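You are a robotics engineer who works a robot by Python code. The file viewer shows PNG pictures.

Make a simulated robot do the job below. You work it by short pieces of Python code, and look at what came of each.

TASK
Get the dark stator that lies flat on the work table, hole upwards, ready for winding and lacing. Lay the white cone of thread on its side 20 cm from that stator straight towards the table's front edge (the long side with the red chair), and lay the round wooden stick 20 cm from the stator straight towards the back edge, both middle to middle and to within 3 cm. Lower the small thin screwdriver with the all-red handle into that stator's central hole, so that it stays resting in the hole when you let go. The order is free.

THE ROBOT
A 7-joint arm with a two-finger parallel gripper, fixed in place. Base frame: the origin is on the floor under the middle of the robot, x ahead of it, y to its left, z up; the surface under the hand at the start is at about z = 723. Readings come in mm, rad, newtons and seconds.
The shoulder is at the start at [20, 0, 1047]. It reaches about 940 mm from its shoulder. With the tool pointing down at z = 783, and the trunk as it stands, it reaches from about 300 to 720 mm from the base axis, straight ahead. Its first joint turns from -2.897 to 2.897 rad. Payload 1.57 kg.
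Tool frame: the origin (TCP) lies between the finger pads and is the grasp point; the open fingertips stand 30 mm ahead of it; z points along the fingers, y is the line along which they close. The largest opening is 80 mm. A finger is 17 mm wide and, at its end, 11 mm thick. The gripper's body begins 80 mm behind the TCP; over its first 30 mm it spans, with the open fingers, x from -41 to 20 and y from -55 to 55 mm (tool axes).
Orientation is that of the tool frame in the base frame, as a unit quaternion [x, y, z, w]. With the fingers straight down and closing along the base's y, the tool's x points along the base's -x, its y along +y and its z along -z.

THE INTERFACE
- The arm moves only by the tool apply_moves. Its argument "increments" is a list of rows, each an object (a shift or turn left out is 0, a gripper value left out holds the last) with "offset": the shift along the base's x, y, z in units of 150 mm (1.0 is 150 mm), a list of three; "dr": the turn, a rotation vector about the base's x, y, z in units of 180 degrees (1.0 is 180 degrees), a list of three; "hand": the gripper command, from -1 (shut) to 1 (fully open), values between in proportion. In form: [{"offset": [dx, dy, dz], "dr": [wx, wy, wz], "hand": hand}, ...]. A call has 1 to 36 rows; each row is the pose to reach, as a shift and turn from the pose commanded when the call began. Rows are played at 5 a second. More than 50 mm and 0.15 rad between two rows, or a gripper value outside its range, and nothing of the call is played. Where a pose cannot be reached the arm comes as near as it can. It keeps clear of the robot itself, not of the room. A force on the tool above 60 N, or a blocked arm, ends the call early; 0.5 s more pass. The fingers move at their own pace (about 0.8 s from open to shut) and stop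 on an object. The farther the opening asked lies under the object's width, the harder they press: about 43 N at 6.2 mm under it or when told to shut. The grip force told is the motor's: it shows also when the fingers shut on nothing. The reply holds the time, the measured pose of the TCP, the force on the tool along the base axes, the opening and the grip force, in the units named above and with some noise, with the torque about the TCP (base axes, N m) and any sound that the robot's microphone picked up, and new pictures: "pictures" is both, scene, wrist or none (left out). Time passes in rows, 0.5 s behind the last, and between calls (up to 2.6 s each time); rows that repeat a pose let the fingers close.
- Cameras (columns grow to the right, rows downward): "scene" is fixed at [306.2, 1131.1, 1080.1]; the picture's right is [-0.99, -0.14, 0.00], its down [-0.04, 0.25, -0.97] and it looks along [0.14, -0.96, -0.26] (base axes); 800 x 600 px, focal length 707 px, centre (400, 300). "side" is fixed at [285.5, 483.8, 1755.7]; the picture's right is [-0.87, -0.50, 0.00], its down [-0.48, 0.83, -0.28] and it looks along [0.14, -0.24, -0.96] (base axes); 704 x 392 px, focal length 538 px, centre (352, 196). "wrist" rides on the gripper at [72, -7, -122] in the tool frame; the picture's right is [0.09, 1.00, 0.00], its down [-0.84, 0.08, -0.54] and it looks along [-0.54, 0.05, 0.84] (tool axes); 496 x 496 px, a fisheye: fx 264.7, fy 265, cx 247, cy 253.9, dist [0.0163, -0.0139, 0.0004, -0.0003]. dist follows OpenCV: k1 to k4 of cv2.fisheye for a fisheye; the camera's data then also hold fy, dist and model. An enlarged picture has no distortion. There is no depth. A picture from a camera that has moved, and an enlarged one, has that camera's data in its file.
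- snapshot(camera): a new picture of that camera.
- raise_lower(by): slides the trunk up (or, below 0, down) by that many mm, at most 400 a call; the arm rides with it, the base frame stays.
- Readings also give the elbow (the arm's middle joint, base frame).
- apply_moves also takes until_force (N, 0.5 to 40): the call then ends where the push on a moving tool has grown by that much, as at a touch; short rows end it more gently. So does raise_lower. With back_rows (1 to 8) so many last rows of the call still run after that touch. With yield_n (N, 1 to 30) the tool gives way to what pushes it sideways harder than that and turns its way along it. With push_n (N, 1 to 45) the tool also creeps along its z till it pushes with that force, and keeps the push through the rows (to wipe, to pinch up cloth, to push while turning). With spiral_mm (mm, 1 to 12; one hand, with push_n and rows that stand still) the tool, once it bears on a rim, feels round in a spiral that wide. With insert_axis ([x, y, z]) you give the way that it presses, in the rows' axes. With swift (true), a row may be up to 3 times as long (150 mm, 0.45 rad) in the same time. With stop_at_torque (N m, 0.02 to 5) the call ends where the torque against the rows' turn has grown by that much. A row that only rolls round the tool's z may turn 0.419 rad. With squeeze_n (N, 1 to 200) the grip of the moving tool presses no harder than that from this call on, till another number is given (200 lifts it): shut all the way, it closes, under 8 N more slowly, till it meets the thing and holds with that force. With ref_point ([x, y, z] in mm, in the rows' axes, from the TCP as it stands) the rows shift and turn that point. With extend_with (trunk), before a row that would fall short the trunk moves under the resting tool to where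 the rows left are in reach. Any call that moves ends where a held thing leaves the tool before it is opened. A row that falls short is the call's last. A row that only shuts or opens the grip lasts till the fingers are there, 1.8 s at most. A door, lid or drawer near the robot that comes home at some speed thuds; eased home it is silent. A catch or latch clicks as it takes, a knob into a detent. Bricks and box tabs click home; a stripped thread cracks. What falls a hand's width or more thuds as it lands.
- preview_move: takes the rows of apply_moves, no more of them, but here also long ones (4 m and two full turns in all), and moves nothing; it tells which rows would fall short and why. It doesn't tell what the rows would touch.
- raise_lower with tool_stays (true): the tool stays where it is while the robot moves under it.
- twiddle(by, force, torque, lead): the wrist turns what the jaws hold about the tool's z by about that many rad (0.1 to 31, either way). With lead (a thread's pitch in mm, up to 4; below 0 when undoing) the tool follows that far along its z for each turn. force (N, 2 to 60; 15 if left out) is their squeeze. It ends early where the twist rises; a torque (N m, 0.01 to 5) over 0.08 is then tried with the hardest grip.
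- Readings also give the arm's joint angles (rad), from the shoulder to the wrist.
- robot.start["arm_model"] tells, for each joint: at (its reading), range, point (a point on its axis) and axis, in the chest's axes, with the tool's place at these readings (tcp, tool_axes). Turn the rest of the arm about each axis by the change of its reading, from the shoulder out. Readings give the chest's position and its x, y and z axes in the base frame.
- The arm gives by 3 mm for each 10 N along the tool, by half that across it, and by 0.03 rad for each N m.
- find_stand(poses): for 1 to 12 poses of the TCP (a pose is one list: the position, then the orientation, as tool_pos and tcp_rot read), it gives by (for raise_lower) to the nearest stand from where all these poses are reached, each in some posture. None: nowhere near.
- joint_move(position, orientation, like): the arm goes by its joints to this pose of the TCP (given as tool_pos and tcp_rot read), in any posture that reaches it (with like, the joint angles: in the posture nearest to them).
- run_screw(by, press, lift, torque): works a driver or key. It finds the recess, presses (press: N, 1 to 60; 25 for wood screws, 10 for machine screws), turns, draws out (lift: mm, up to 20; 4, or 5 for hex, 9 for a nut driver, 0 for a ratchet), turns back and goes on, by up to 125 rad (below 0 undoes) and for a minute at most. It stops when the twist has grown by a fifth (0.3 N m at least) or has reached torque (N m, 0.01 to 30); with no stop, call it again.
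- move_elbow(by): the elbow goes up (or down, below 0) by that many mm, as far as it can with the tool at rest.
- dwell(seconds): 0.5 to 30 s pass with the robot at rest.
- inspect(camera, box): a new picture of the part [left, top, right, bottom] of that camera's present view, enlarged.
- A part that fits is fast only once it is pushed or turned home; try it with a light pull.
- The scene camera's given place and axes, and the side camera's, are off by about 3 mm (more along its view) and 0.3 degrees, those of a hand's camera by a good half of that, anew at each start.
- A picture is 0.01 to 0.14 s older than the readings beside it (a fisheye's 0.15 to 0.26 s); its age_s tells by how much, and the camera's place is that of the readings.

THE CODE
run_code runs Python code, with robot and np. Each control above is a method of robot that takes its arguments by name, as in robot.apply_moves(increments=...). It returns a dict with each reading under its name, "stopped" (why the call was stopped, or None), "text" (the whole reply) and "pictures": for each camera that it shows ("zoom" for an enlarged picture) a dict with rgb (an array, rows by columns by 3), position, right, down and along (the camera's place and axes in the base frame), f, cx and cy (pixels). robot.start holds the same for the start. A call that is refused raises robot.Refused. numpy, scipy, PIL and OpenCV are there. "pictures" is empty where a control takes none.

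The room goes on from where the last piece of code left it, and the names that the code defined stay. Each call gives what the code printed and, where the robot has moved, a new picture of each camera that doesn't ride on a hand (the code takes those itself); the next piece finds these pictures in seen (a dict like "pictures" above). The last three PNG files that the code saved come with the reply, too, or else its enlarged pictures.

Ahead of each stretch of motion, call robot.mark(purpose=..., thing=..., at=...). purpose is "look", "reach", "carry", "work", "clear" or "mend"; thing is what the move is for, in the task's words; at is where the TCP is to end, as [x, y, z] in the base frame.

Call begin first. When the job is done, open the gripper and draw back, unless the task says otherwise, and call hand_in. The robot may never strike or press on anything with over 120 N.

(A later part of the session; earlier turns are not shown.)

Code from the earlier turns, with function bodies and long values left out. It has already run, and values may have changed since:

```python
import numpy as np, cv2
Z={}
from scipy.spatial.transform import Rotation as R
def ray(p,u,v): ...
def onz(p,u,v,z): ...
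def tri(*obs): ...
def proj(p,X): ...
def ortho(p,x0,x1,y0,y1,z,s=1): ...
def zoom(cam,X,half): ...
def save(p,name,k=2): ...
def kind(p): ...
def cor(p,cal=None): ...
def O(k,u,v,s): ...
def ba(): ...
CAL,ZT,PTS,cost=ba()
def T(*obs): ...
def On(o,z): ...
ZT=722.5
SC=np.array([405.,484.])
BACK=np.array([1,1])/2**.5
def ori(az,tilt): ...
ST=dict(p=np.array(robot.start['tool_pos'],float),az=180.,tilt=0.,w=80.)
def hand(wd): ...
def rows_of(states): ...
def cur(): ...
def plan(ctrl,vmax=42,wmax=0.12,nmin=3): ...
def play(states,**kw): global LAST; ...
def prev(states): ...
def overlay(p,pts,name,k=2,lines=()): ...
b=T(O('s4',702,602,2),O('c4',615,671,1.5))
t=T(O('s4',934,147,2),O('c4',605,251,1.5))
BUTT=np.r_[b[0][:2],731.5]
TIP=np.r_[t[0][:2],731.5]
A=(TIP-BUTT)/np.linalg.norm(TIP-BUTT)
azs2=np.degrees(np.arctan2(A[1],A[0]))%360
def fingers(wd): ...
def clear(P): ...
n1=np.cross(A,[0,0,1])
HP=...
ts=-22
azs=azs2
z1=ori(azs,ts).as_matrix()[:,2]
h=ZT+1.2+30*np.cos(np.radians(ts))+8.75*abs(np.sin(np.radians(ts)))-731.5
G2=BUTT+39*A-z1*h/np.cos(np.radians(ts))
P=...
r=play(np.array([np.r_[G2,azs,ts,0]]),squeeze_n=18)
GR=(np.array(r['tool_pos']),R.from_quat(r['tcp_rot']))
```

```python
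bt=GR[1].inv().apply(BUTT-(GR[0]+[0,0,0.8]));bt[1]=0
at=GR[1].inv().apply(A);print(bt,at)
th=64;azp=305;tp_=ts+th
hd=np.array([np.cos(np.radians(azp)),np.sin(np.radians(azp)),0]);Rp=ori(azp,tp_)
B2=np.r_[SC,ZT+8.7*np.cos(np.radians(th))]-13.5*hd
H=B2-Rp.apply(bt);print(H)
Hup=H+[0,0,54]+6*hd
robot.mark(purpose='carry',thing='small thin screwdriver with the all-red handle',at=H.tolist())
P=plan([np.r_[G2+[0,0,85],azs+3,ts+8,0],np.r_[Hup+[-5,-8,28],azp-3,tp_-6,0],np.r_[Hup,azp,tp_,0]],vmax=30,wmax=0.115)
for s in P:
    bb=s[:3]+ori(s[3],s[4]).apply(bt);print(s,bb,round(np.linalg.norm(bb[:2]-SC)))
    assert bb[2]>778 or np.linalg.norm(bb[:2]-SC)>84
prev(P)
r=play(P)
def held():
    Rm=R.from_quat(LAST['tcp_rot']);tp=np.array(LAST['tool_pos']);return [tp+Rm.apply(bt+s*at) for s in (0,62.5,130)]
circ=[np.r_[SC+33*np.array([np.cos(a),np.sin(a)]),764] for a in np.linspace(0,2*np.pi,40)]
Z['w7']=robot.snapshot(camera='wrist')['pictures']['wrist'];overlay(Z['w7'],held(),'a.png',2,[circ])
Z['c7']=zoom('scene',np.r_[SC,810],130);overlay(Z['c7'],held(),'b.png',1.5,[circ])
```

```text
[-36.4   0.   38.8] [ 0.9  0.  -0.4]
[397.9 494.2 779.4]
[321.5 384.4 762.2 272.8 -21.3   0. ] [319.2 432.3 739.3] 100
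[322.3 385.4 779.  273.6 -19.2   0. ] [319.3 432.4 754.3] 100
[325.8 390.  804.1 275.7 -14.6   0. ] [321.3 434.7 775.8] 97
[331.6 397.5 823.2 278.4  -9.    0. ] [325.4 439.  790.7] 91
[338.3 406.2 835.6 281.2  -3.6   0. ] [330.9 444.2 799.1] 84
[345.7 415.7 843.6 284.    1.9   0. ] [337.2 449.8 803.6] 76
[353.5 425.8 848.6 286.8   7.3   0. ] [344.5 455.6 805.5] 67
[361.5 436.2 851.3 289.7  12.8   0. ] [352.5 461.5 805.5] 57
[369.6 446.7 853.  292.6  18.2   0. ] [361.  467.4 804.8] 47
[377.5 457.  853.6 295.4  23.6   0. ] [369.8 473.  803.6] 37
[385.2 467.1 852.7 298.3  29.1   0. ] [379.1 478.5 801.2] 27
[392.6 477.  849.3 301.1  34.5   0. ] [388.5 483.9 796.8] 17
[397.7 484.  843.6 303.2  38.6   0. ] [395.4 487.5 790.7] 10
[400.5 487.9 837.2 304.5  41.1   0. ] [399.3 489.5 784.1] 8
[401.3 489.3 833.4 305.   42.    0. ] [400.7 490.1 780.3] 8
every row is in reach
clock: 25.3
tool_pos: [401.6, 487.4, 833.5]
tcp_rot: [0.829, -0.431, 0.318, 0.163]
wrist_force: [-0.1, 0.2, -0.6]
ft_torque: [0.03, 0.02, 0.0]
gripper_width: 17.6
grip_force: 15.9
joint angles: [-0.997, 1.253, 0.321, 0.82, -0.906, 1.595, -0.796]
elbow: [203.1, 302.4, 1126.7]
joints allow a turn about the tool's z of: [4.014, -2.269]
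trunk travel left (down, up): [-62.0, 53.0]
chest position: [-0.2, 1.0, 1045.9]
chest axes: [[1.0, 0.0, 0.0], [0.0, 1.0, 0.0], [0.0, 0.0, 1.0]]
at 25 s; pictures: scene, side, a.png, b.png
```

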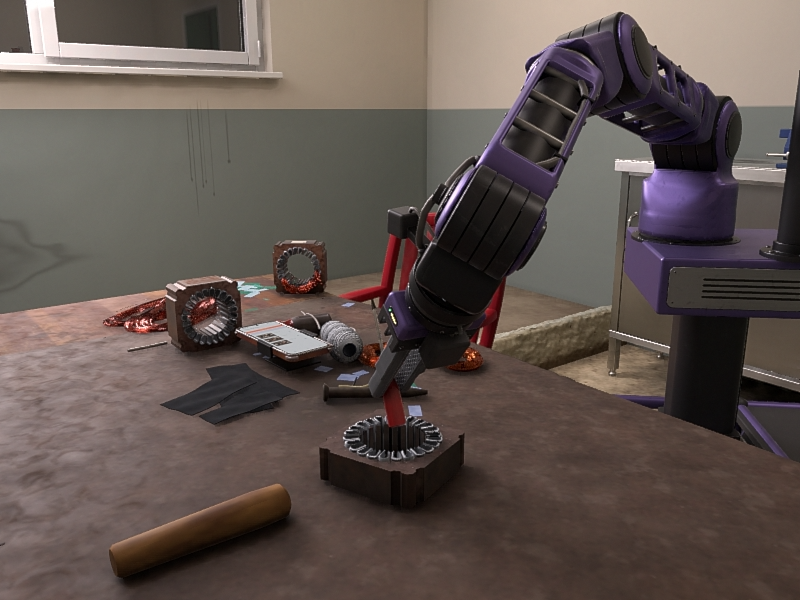

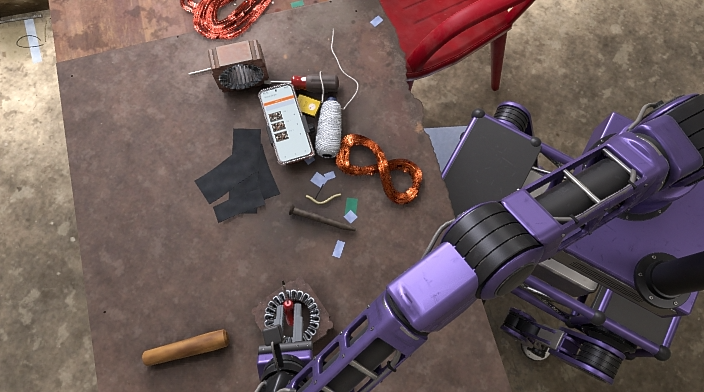

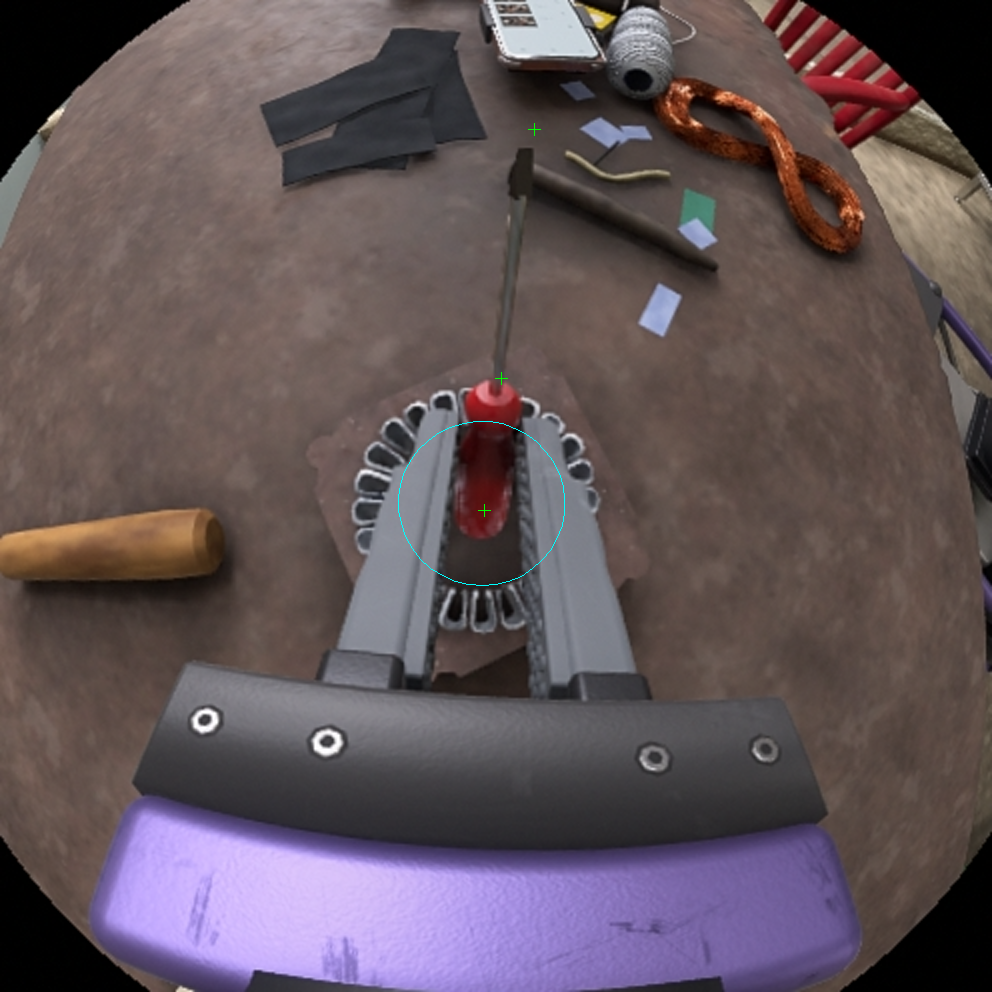

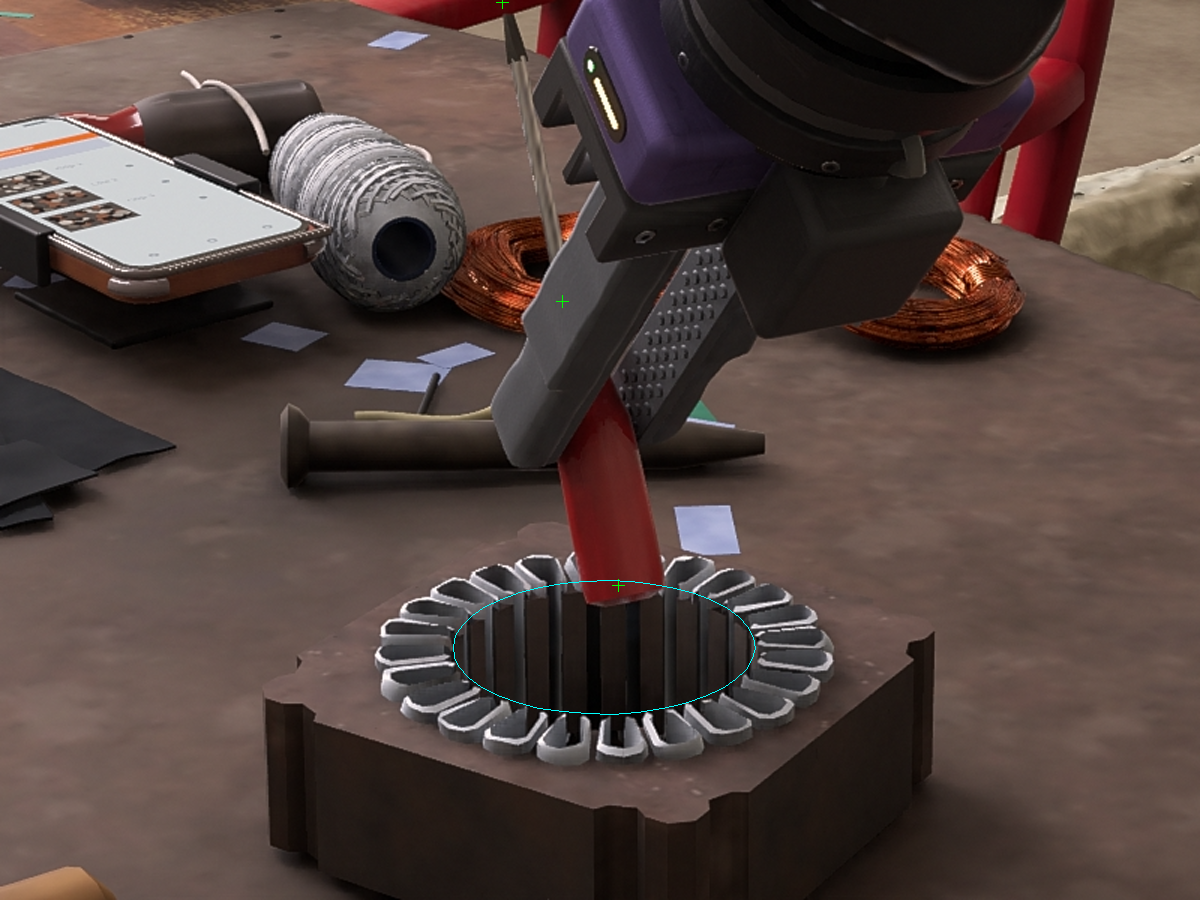

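```python
Hc=H+[0,1,0]
rows=[np.r_[Hc+[0,0,d]+hd*6*max(0,(d-8)/46),azp,tp_,0] for d in (48,40,32,24,17,11,7,4.5,2.5,1,0,-1)]
r=play(np.array(rows),until_force=2.0)
Z['w8']=robot.snapshot(camera='wrist')['pictures']['wrist'];overlay(Z['w8'],held(),'a.png',2,[circ])
Z['c8']=zoom('scene',np.r_[SC,790],110);overlay(Z['c8'],held(),'b.png',1.5)
Z['s8']=zoom('side',np.r_[SC,770],80);overlay(Z['s8'],held(),'c.png',1.5)
```

```text
clock: 28.5
tool_pos: [398.5, 494.3, 783.2]
tcp_rot: [0.829, -0.431, 0.318, 0.163]
wrist_force: [-0.2, -0.3, -1.3]
ft_torque: [0.02, 0.0, 0.03]
gripper_width: 17.6
grip_force: 16.5
joint angles: [-1.023, 1.37, 0.305, 0.724, -0.906, 1.569, -0.787]
elbow: [196.8, 315.2, 1084.4]
joints allow a turn about the tool's z of: [4.014, -2.269]
trunk travel left (down, up): [-62.0, 53.0]
chest position: [-0.2, 1.0, 1045.8]
chest axes: [[1.0, 0.0, 0.0], [0.0, 1.0, 0.0], [0.0, 0.0, 1.0]]
stopped in row 11: the force on the tool changed by as much as was asked; the commanded pose now lies on the row's line, as far along as the tool got
at 28 s; pictures: scene, side, a.png, b.png, c.png
```

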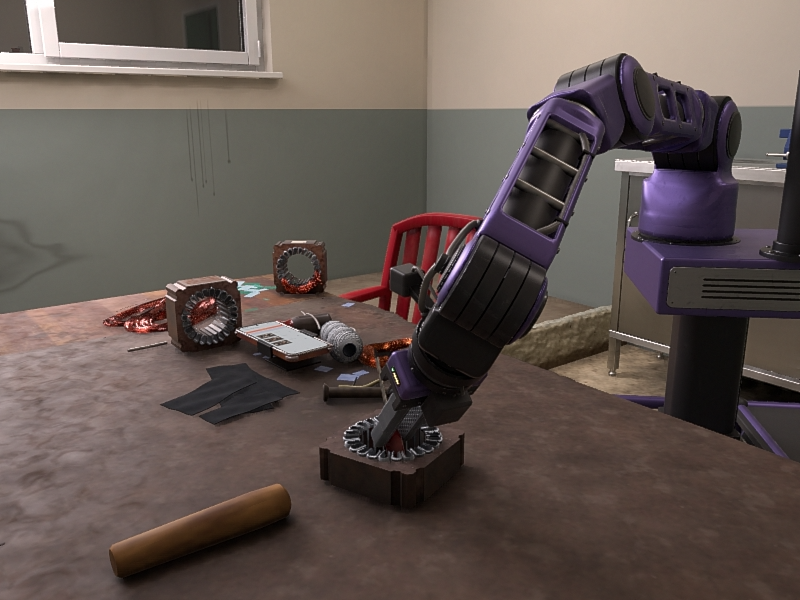

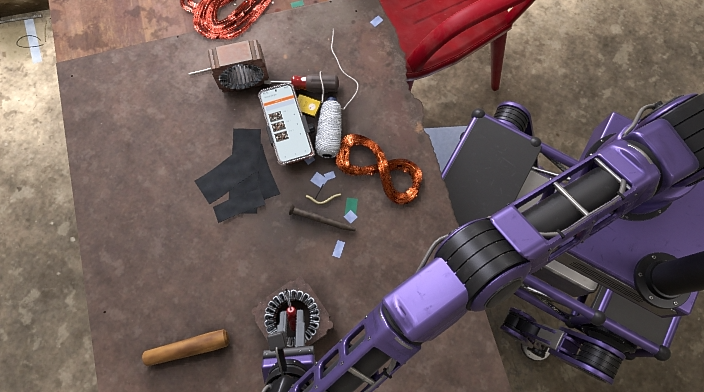

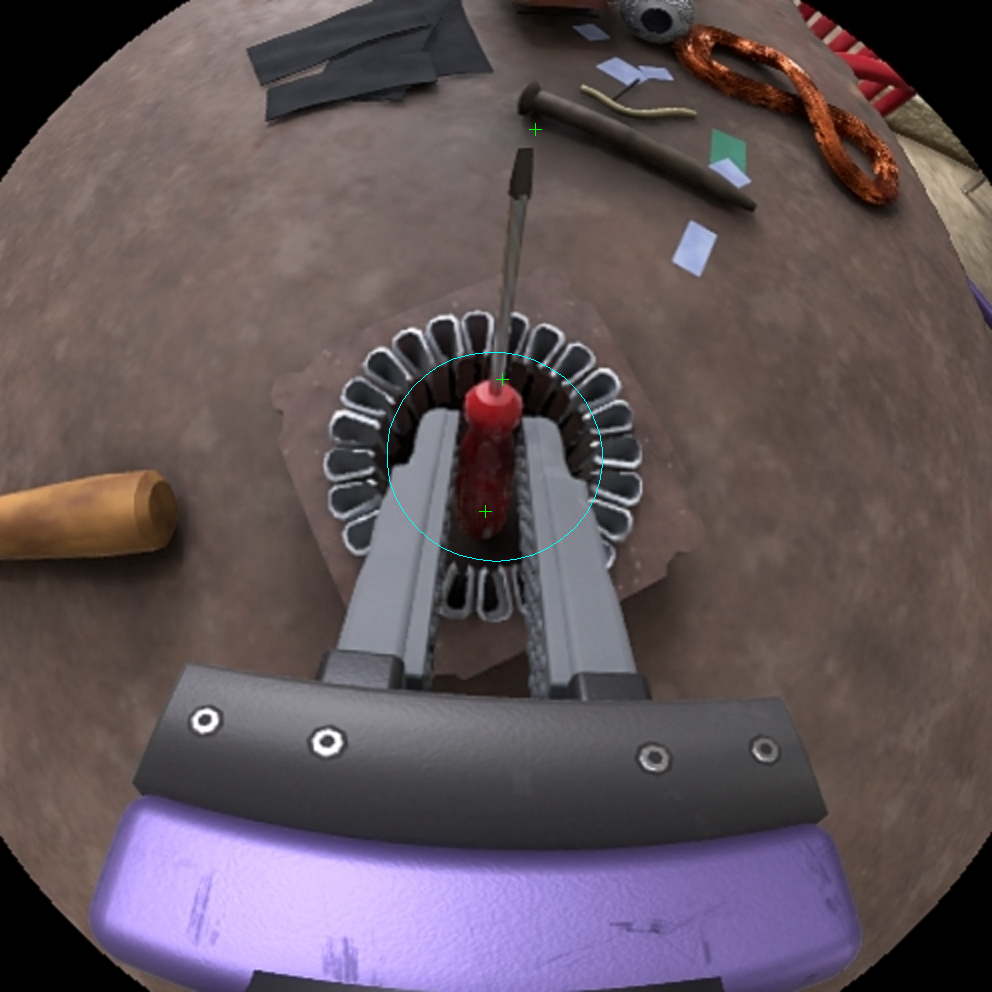

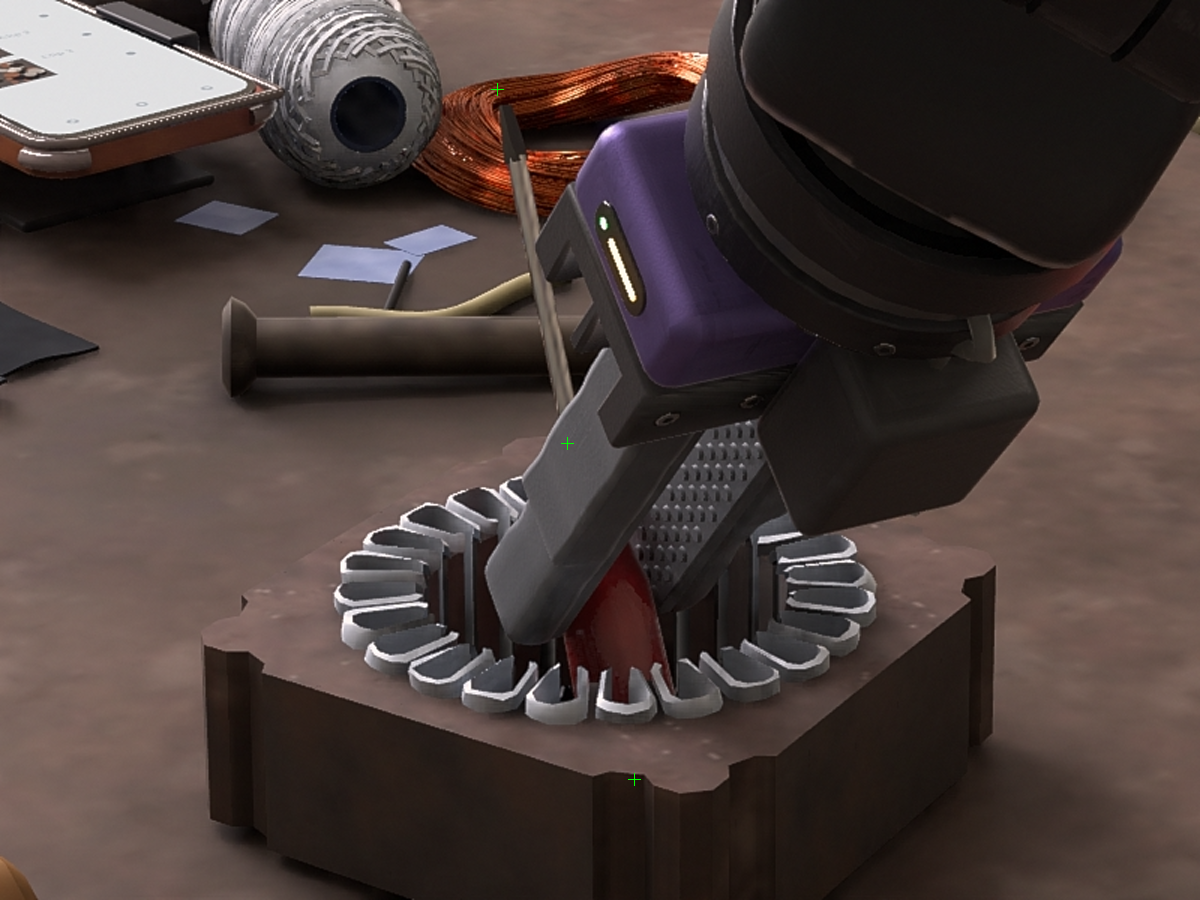

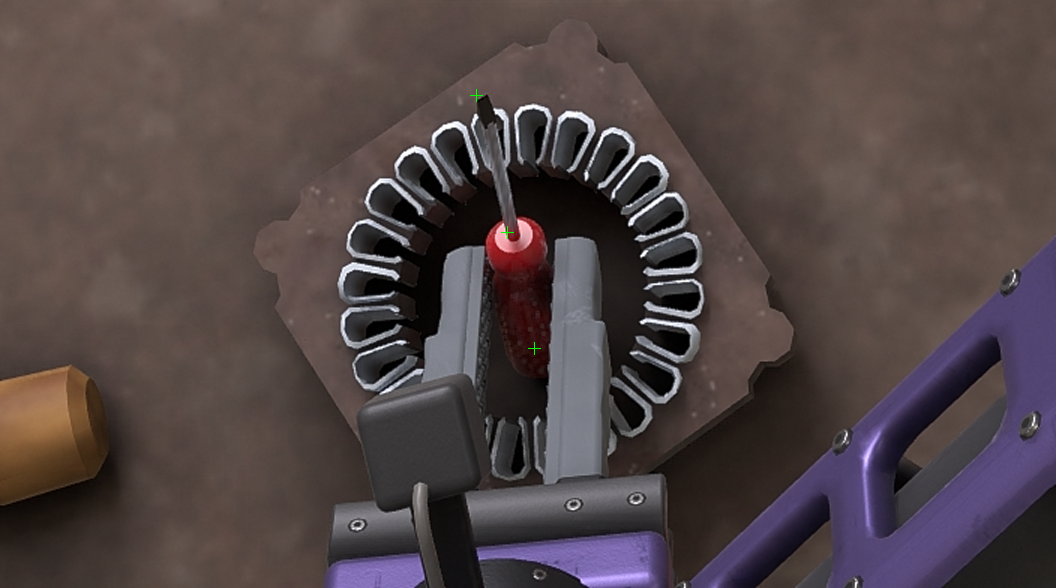

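```python
ST['p']=np.r_[Hc[:2],783.0]
robot.mark(purpose='clear',thing='small thin screwdriver with the all-red handle',at=ST['p'].tolist())
r=play(np.array([np.r_[ST['p'],azp,tp_,25]]))
Z['w9']=robot.snapshot(camera='wrist')['pictures']['wrist'];save(Z['w9'],'a.png',2)
Z['s9']=zoom('side',np.r_[SC,770]+20*hd,110);save(Z['s9'],'b.png',1.5)
for nm,pr,z in (('core',((679,160),(772,165)),742),('narrow',((618,240),(812,260)),743),('mid',((585,410),(812,435)),745),('wide',((569,560),(806,585)),746)):
    a_,b_=[On(O('s_cone2',*q,2),z) for q in pr];print(nm,np.linalg.norm(a_-b_),(a_+b_)/2)
print('top',On(O('s_cone2',726,152,2),742))
print('clamp far',T(O('s_cone2',470,302,2),O('c_cone2',292,386,1.5)))
print('clamp near',T(O('s_cone2',520,457,2),O('c_cone2',414,437,1.5)))
print('phone corner',T(O('s_cone2',558,672,2),O('c_cone2',556,530,1.5)))
print('knob',On(O('s_cone2',570,415,2),738),On(O('s_cone2',535,378,2),742))
print('match',On(O('s_cone2',618,175,2),736),On(O('s_cone2',560,306,2),736),On(O('s_cone2',565,327,2),ZT))
```

```text
clock: 29.7
tool_pos: [397.6, 493.7, 783.1]
tcp_rot: [0.829, -0.429, 0.319, 0.164]
wrist_force: [1.0, 0.4, 0.4]
mean force: [-0.07, 0.07, 0.06]
ft_torque: [-0.03, 0.0, 0.01]
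gripper_width: 24.8
grip_force: 0.1
joint angles: [-1.025, 1.372, 0.304, 0.721, -0.908, 1.574, -0.791]
elbow: [199.6, 313.2, 1084.0]
joints allow a turn about the tool's z of: [4.014, -2.269]
trunk travel left (down, up): [-62.0, 53.0]
chest position: [-0.2, 1.0, 1045.9]
chest axes: [[1.0, 0.0, 0.0], [0.0, 1.0, 0.0], [0.0, 0.0, 1.0]]
core 20.627688975035124 [567.5  68.9 742. ]
narrow 42.97583649702272 [558.4  88.7 743. ]
mid 49.711056339107394 [540.1 126.5 745. ]
wide 51.351369287129856 [524.1 158.  746. ]
top [568.7  66.7 742. ]
clamp far (array([593.2, 132.5, 760.4]), [0.1, 0.1])
clamp near (array([565.3, 157.9, 760.5]), [0.2, 0.2])
phone corner (array([533.1, 194.9, 758. ]), [0.3, 0.3])
knob [567.1 136.6 738. ] [577.1 134.3 742. ]
match [588.3  81.1 736. ] [583.  114.7 736. ] [583.4 113.7 722.5]
at 30 s; pictures: scene, side, a.png, b.png
```

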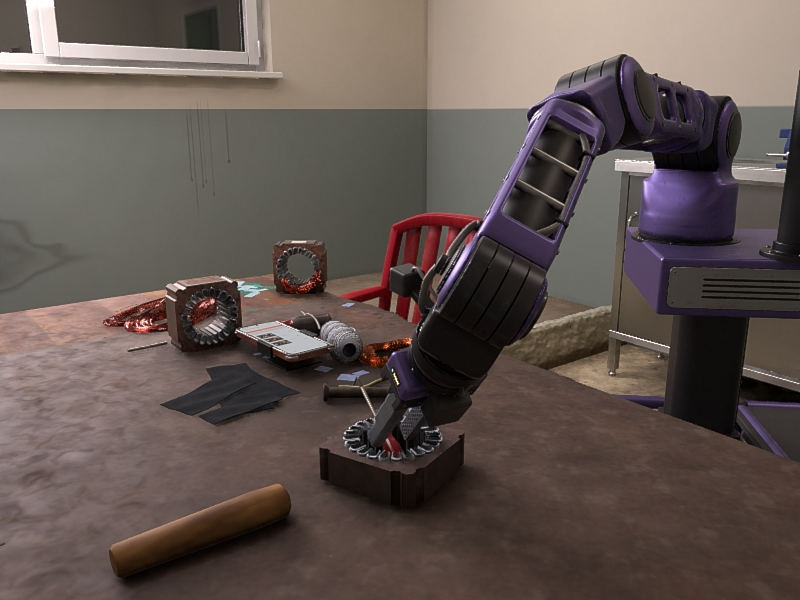

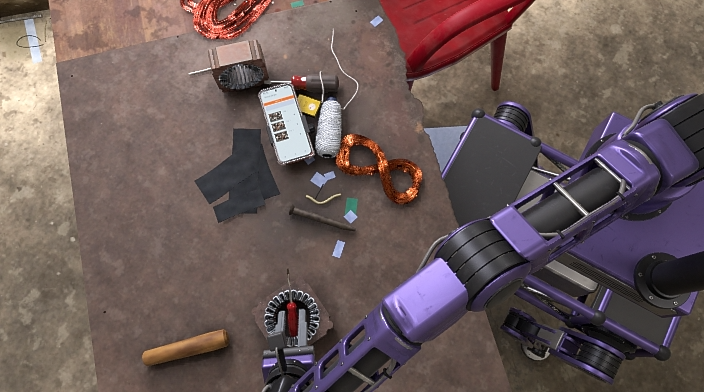

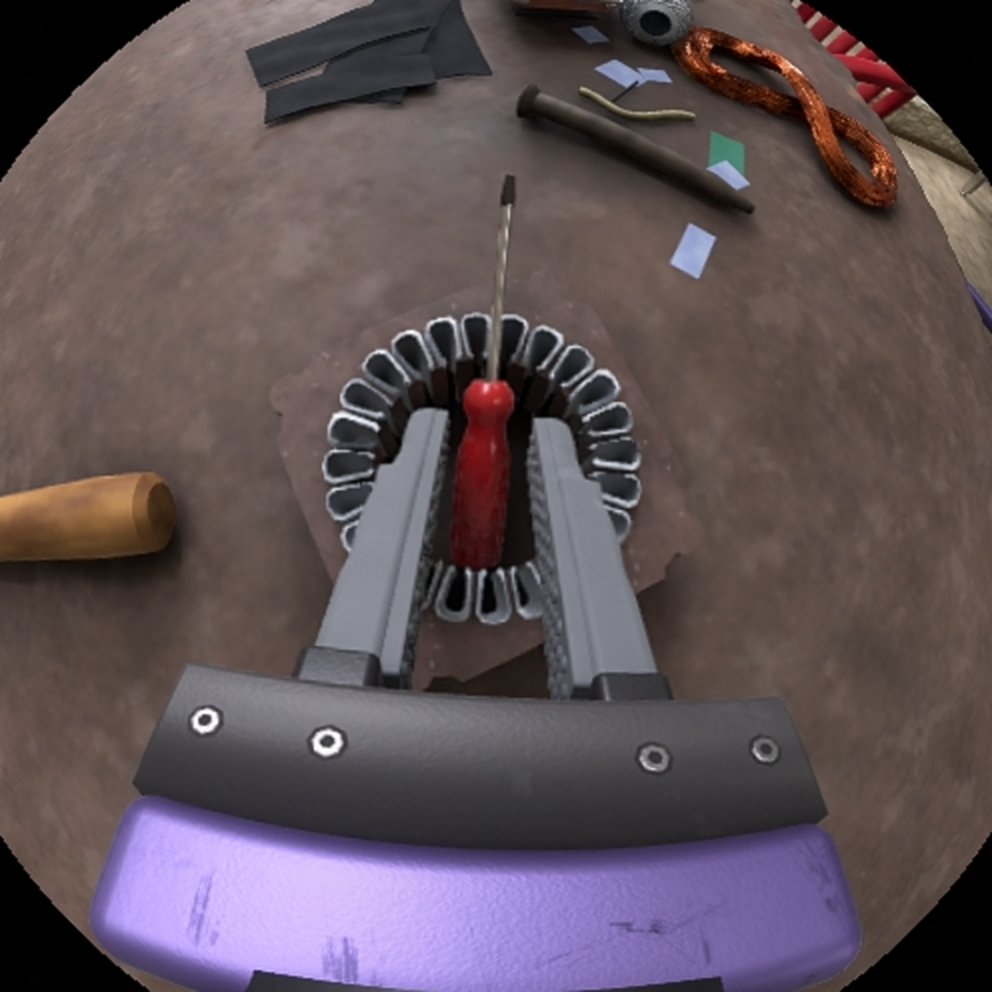

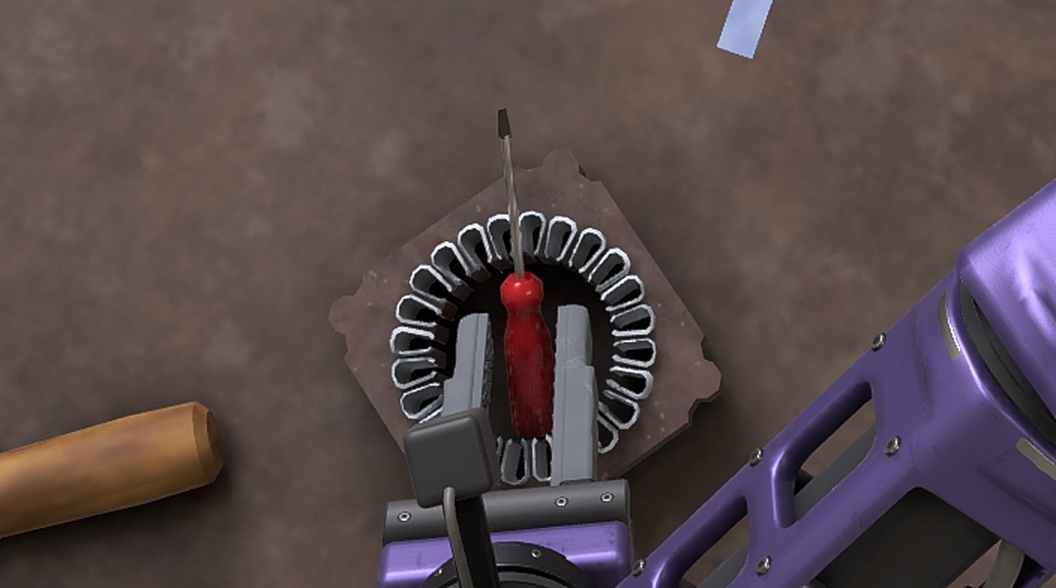

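```python
CB=np.array([513.6,180.1,747.]);CT=np.array([568.7,66.7,742.]);CA=(CT-CB)/np.linalg.norm(CT-CB)
azc=np.degrees(np.arctan2(CA[1],CA[0]))%360
gc=CB+80*CA;G3=np.r_[gc[:2],767.5];print(azc,gc)
zp=Rp.as_matrix()[:,2];p0=ST['p'].copy()
robot.mark(purpose='reach',thing='white cone of thread',at=G3.tolist())
P=plan([np.r_[p0-zp*32+[0,0,18],azp,tp_,25],np.r_[p0+[5,-25,112],azp-1,tp_-10,30],np.r_[G3+[-5,14,135],azc,2,57],np.r_[G3+[0,0,55],azc,0,57]])
print(P);prev(P)
r=play(P)
Z['w10']=zoom('wrist',gc,110)
def foot(G,az,wd,z):
    Rm=ori(az,0);return [[np.r_[(G+Rm.apply([x,s*y,0]))[:2],z] for x,y in((-9,wd/2),(9,wd/2),(9,wd/2+11.5),(-9,wd/2+11.5),(-9,wd/2))] for s in(-1,1)]
overlay(Z['w10'],[CB,CT,gc,[593.2,132.5,760.4],[565.3,157.9,760.5]],'a.png',2,foot(G3,azc,57,738))
```

```text
295.91468360042495 [548.5 108.2 743.8]
[[395.3 498.8 792.8 305.   41.9  25. ]
 [391.3 503.  816.3 304.9  41.2  25.4]
 [392.7 495.4 852.7 304.6  38.   27. ]
 [404.1 467.  877.3 303.9  33.3  29.8]
 [418.8 430.8 887.4 303.1  29.4  32.9]
 [433.8 393.6 892.9 302.2  25.7  35.8]
 [448.9 356.3 896.2 301.4  22.3  38.8]
 [464.  318.8 898.1 300.5  19.   41.7]
 [479.2 281.4 898.9 299.6  15.7  44.6]
 [494.3 243.9 897.8 298.8  12.5  47.5]
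 [509.4 206.6 893.5 297.9   9.2  50.4]
 [524.  170.1 884.5 297.1   6.   53.1]
 [537.6 136.3 867.3 296.4   2.9  55.4]
 [545.2 116.8 846.  296.    1.   56.7]
 [548.  109.7 829.2 295.9   0.2  57. ]
 [548.5 108.2 822.5 295.9   0.   57. ]]
every row is in reach
clock: 33.3
tool_pos: [549.8, 107.7, 820.3]
tcp_rot: [0.849, -0.528, -0.001, 0.0]
wrist_force: [-0.2, -0.1, -0.4]
ft_torque: [0.03, -0.02, 0.01]
gripper_width: 55.9
grip_force: 0.0
joint angles: [0.152, 0.84, 0.506, 1.627, -0.52, 0.817, -1.45]
elbow: [308.3, -26.4, 1262.4]
joints allow a turn about the tool's z of: [5.585, -1.92]
trunk travel left (down, up): [-62.0, 53.0]
chest position: [-0.1, 0.9, 1045.7]
chest axes: [[1.0, 0.0, -0.0001], [0.0, 1.0, 0.0001], [0.0001, -0.0001, 1.0]]
at 33 s; pictures: scene, side, a.png
```

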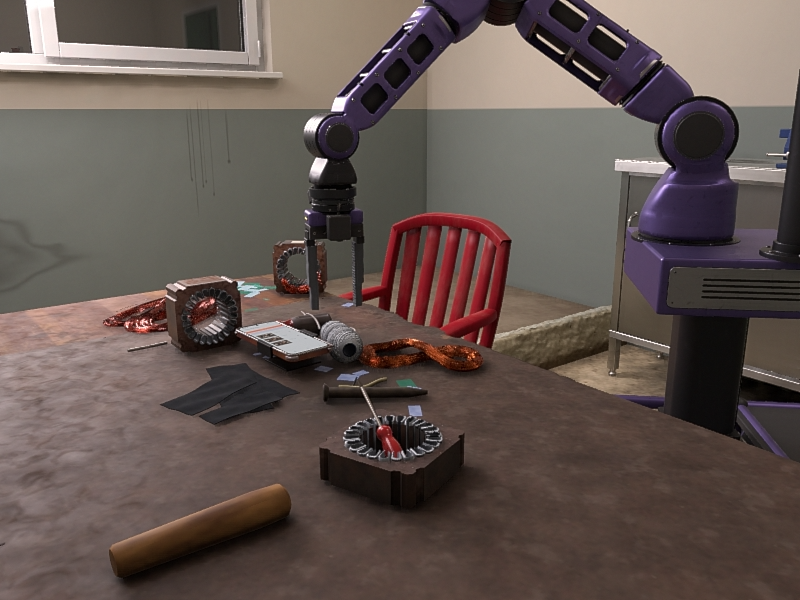

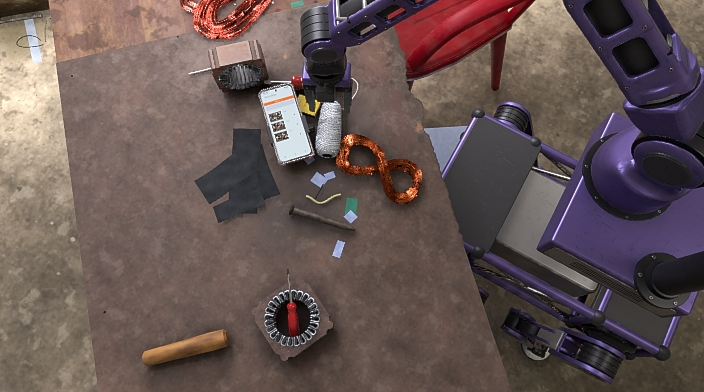

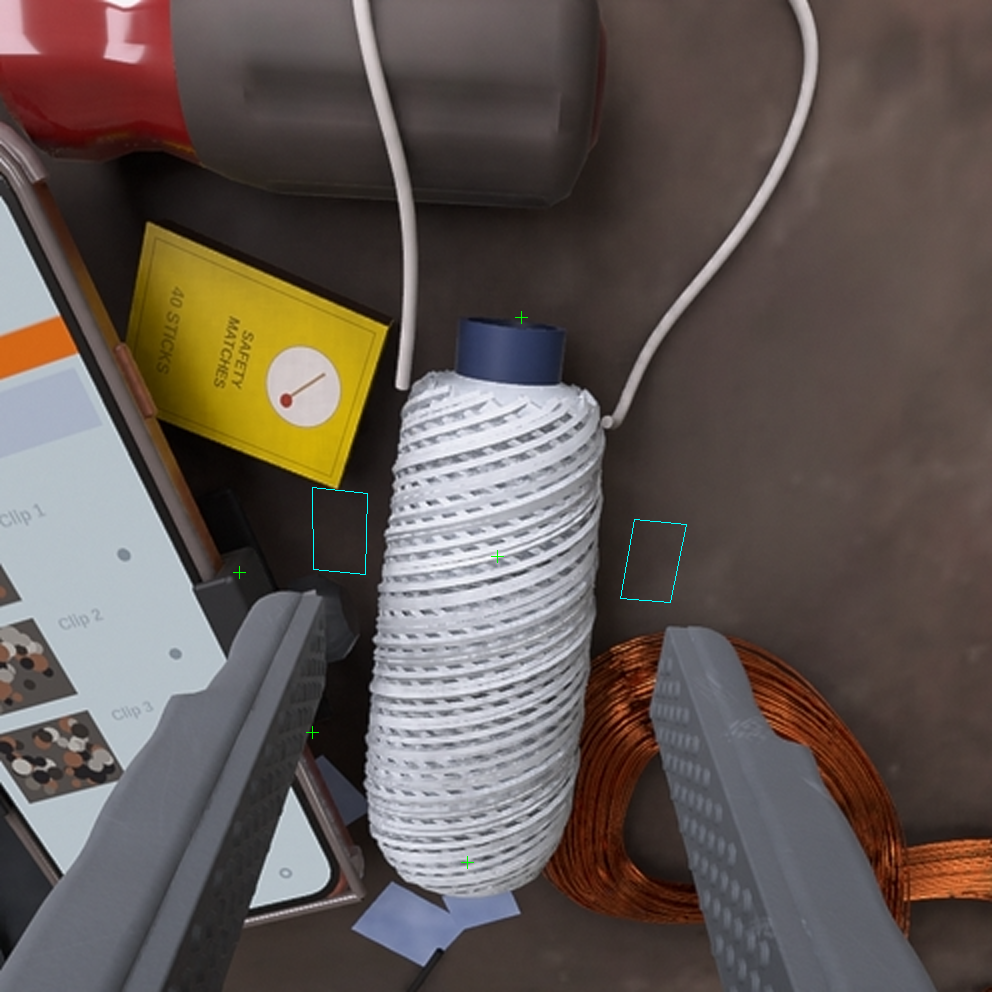

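```python
print('match corner',T(O('s_cone2',560,306,2),O('w10',336,489,2)))
print('match corner2',T(O('s_cone2',618,175,2),O('w10',389,325,2)))
print('knob end',T(O('s_cone2',570,425,2),O('w10',358,636,2)))
print('knob far',T(O('s_cone2',535,378,2),O('w10',315,577,2)))
print('clamp far',T(O('s_cone2',470,302,2),O('w10',231,577,2)))
print('cone edges',[On(O('w10',*q,2),744) for q in ((385,545),(599,562))])
Z['c10']=zoom('scene',gc+[0,0,25],67)
Rm=R.from_quat(r['tcp_rot']);tp=np.array(r['tool_pos'])
overlay(Z['c10'],[tp+Rm.apply([x,y,30]) for x in(-8.5,8.5) for y in (-28,28)],'b.png',1.5)
```

```text
match corner (array([583.4, 115.3, 737. ]), [0.7, 0.7])
match corner2 (array([588.7,  81.6, 736.5]), [0.7, 0.7])
knob end (array([564.9, 140.4, 742.9]), [0.4, 0.4])
knob far (array([578.6, 133.9, 740. ]), [0.9, 0.9])
clamp far (array([593.4, 133.2, 762. ]), [0.7, 0.7])
cone edges [array([570. , 118.5, 744. ]), array([529.3,  97.9, 744. ])]
at 33 s; pictures: b.png
```

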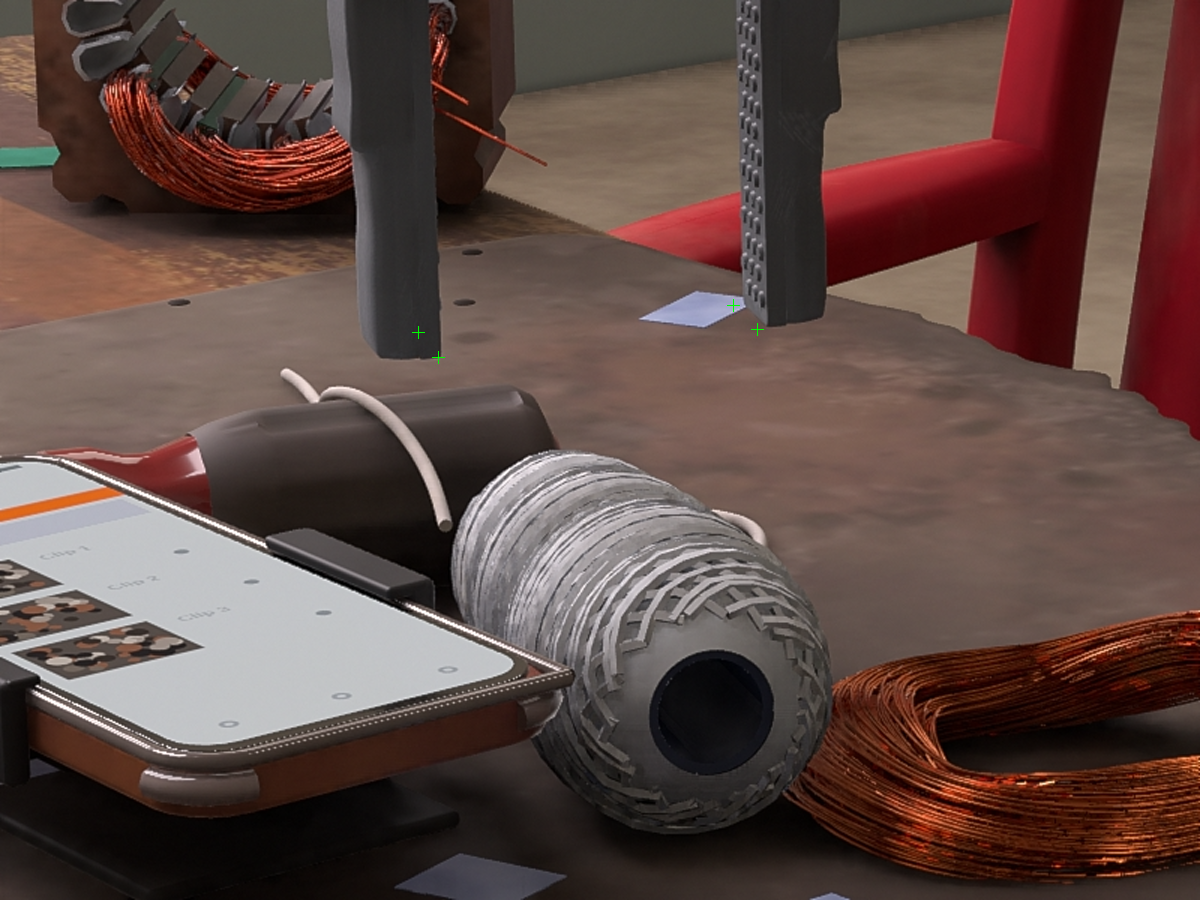

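```python
G3=np.r_[gc[:2],768.8]
P=np.array([np.r_[G3+[0,0,d],azc,0,57] for d in (44,33,22,12,4,0)])
r=play(P,until_force=4)
if not r['stopped']:
    r=play(np.array([np.r_[G3,azc,0,0]]),squeeze_n=28)
GR=(np.array(r['tool_pos']),R.from_quat(r['tcp_rot']))
Z['w11']=zoom('wrist',gc,140);save(Z['w11'],'a.png',2)
Z['c11']=zoom('scene',gc+[0,0,15],67);save(Z['c11'],'b.png',1)
```

```text
clock: 35.8
tool_pos: [548.9, 107.1, 768.7]
tcp_rot: [0.849, -0.528, 0.0, 0.001]
wrist_force: [-0.9, 0.1, 0.0]
ft_torque: [-0.01, 0.0, 0.0]
gripper_width: 55.9
grip_force: 0.1
joint angles: [0.119, 0.934, 0.456, 1.616, -0.565, 0.73, -1.422]
elbow: [328.0, -19.9, 1239.6]
joints allow a turn about the tool's z of: [5.585, -1.92]
trunk travel left (down, up): [-62.0, 53.0]
chest position: [-0.2, 1.0, 1045.7]
chest axes: [[1.0, 0.0, 0.0], [0.0, 1.0, 0.0], [0.0, 0.0, 1.0]]
clock: 37.0
tool_pos: [548.9, 107.1, 768.6]
tcp_rot: [0.848, -0.53, -0.001, 0.002]
wrist_force: [-0.7, 0.4, 0.8]
mean force: [0.02, 0.04, 0.18]
ft_torque: [-0.02, 0.0, 0.01]
gripper_width: 40.6
grip_force: 25.4
joint angles: [0.119, 0.934, 0.456, 1.616, -0.562, 0.73, -1.417]
elbow: [328.0, -19.9, 1239.6]
joints allow a turn about the tool's z of: [5.585, -1.92]
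trunk travel left (down, up): [-62.0, 53.0]
chest position: [-0.2, 1.0, 1045.7]
chest axes: [[1.0, 0.0, 0.0], [0.0, 1.0, 0.0], [0.0, 0.0, 1.0]]
at 37 s; pictures: scene, side, a.png, b.png
```

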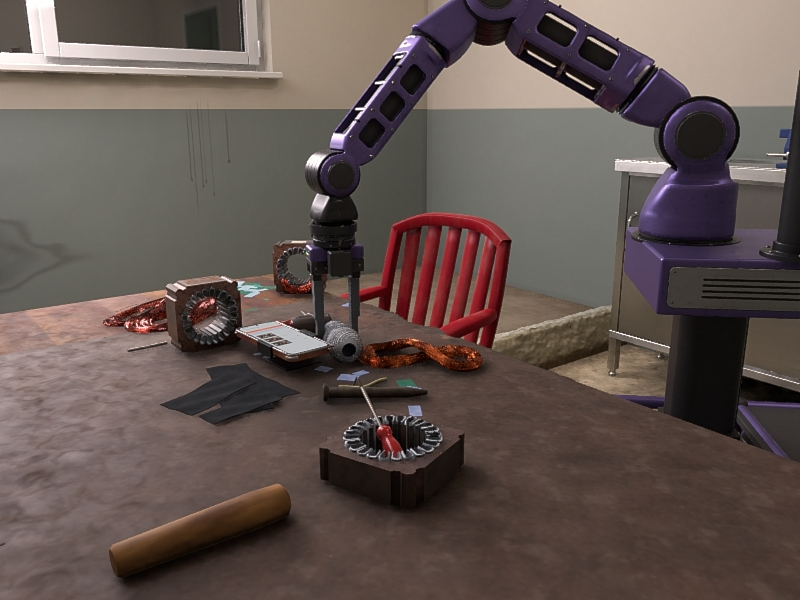

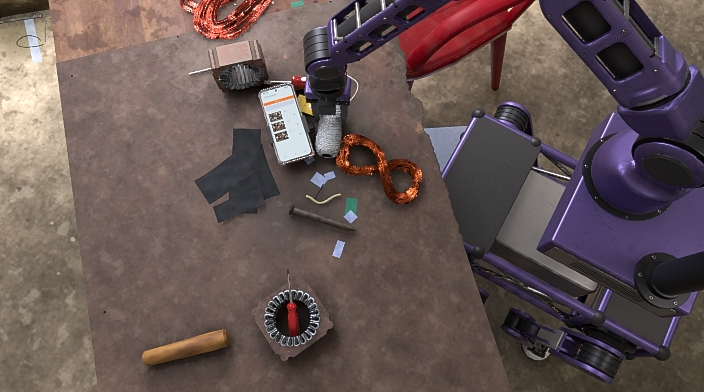

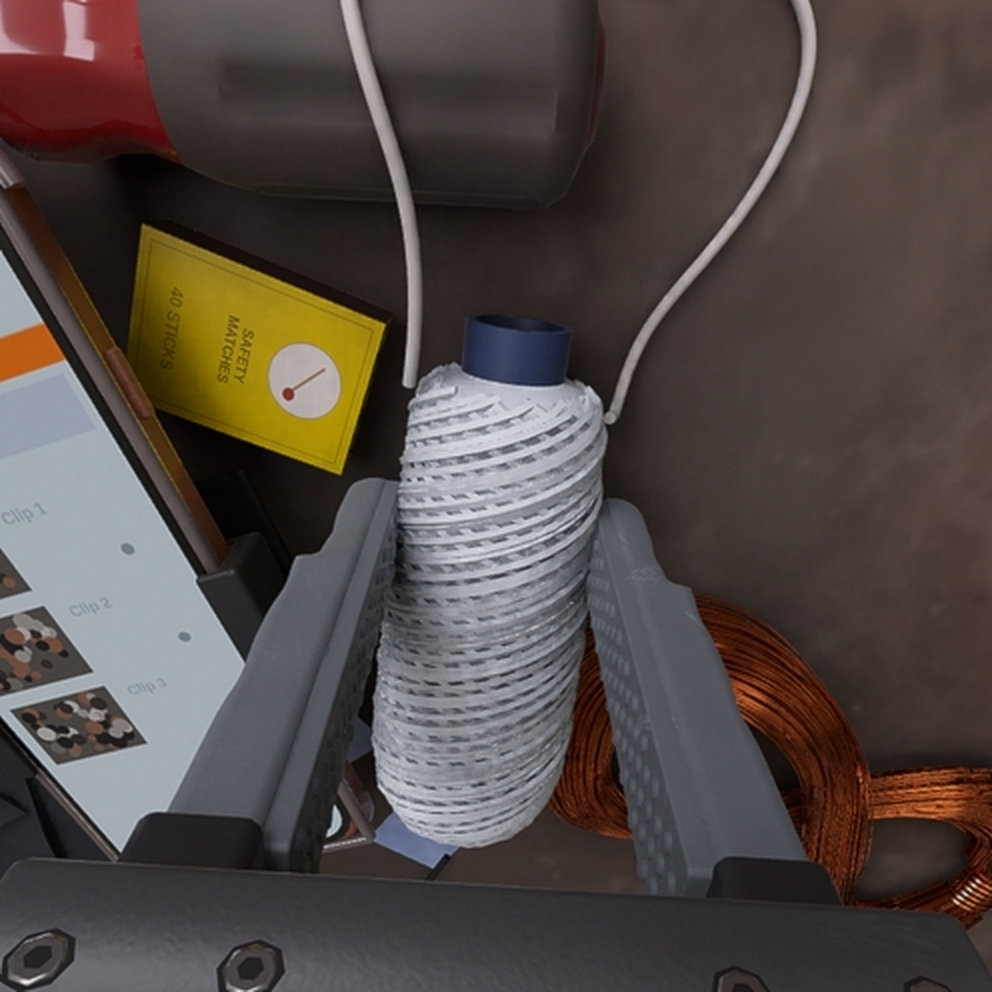

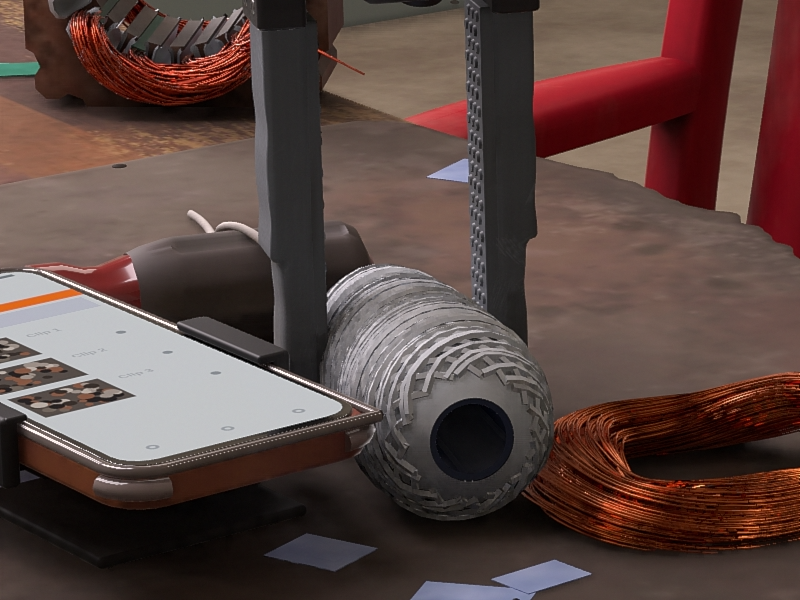

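```python
azq=305
hq=np.array([np.cos(np.radians(azq)),np.sin(np.radians(azq))])
Q3=np.r_[SC-200*BACK+hq*20,G3[2]];print(Q3)
robot.mark(purpose='carry',thing='white cone of thread',at=Q3.tolist())
P=plan([np.r_[G3+[-1,0,42],azc,0,0],np.r_[G3+[-12,3,62],azc,0,0]],vmax=22)
r=play(P)
Z['w12']=robot.snapshot(camera='wrist')['pictures']['wrist'];save(Z['w12'],'a.png',2)
Z['c12']=zoom('scene',gc+[0,0,40],90);save(Z['c12'],'b.png',1)
```

```text
[275.1 326.2 768.8]
clock: 38.6
tool_pos: [538.3, 112.0, 832.0]
tcp_rot: [0.847, -0.531, 0.0, 0.002]
wrist_force: [0.2, -0.8, -1.0]
ft_torque: [-0.03, 0.02, 0.01]
gripper_width: 40.6
grip_force: 25.4
joint angles: [0.152, 0.799, 0.51, 1.669, -0.508, 0.812, -1.435]
elbow: [298.7, -25.3, 1275.0]
joints allow a turn about the tool's z of: [5.585, -1.92]
trunk travel left (down, up): [-62.0, 53.0]
chest position: [-0.2, 1.0, 1045.7]
chest axes: [[1.0, 0.0, 0.0], [0.0, 1.0, 0.0], [0.0, 0.0, 1.0]]
at 39 s; pictures: scene, side, a.png, b.png
```

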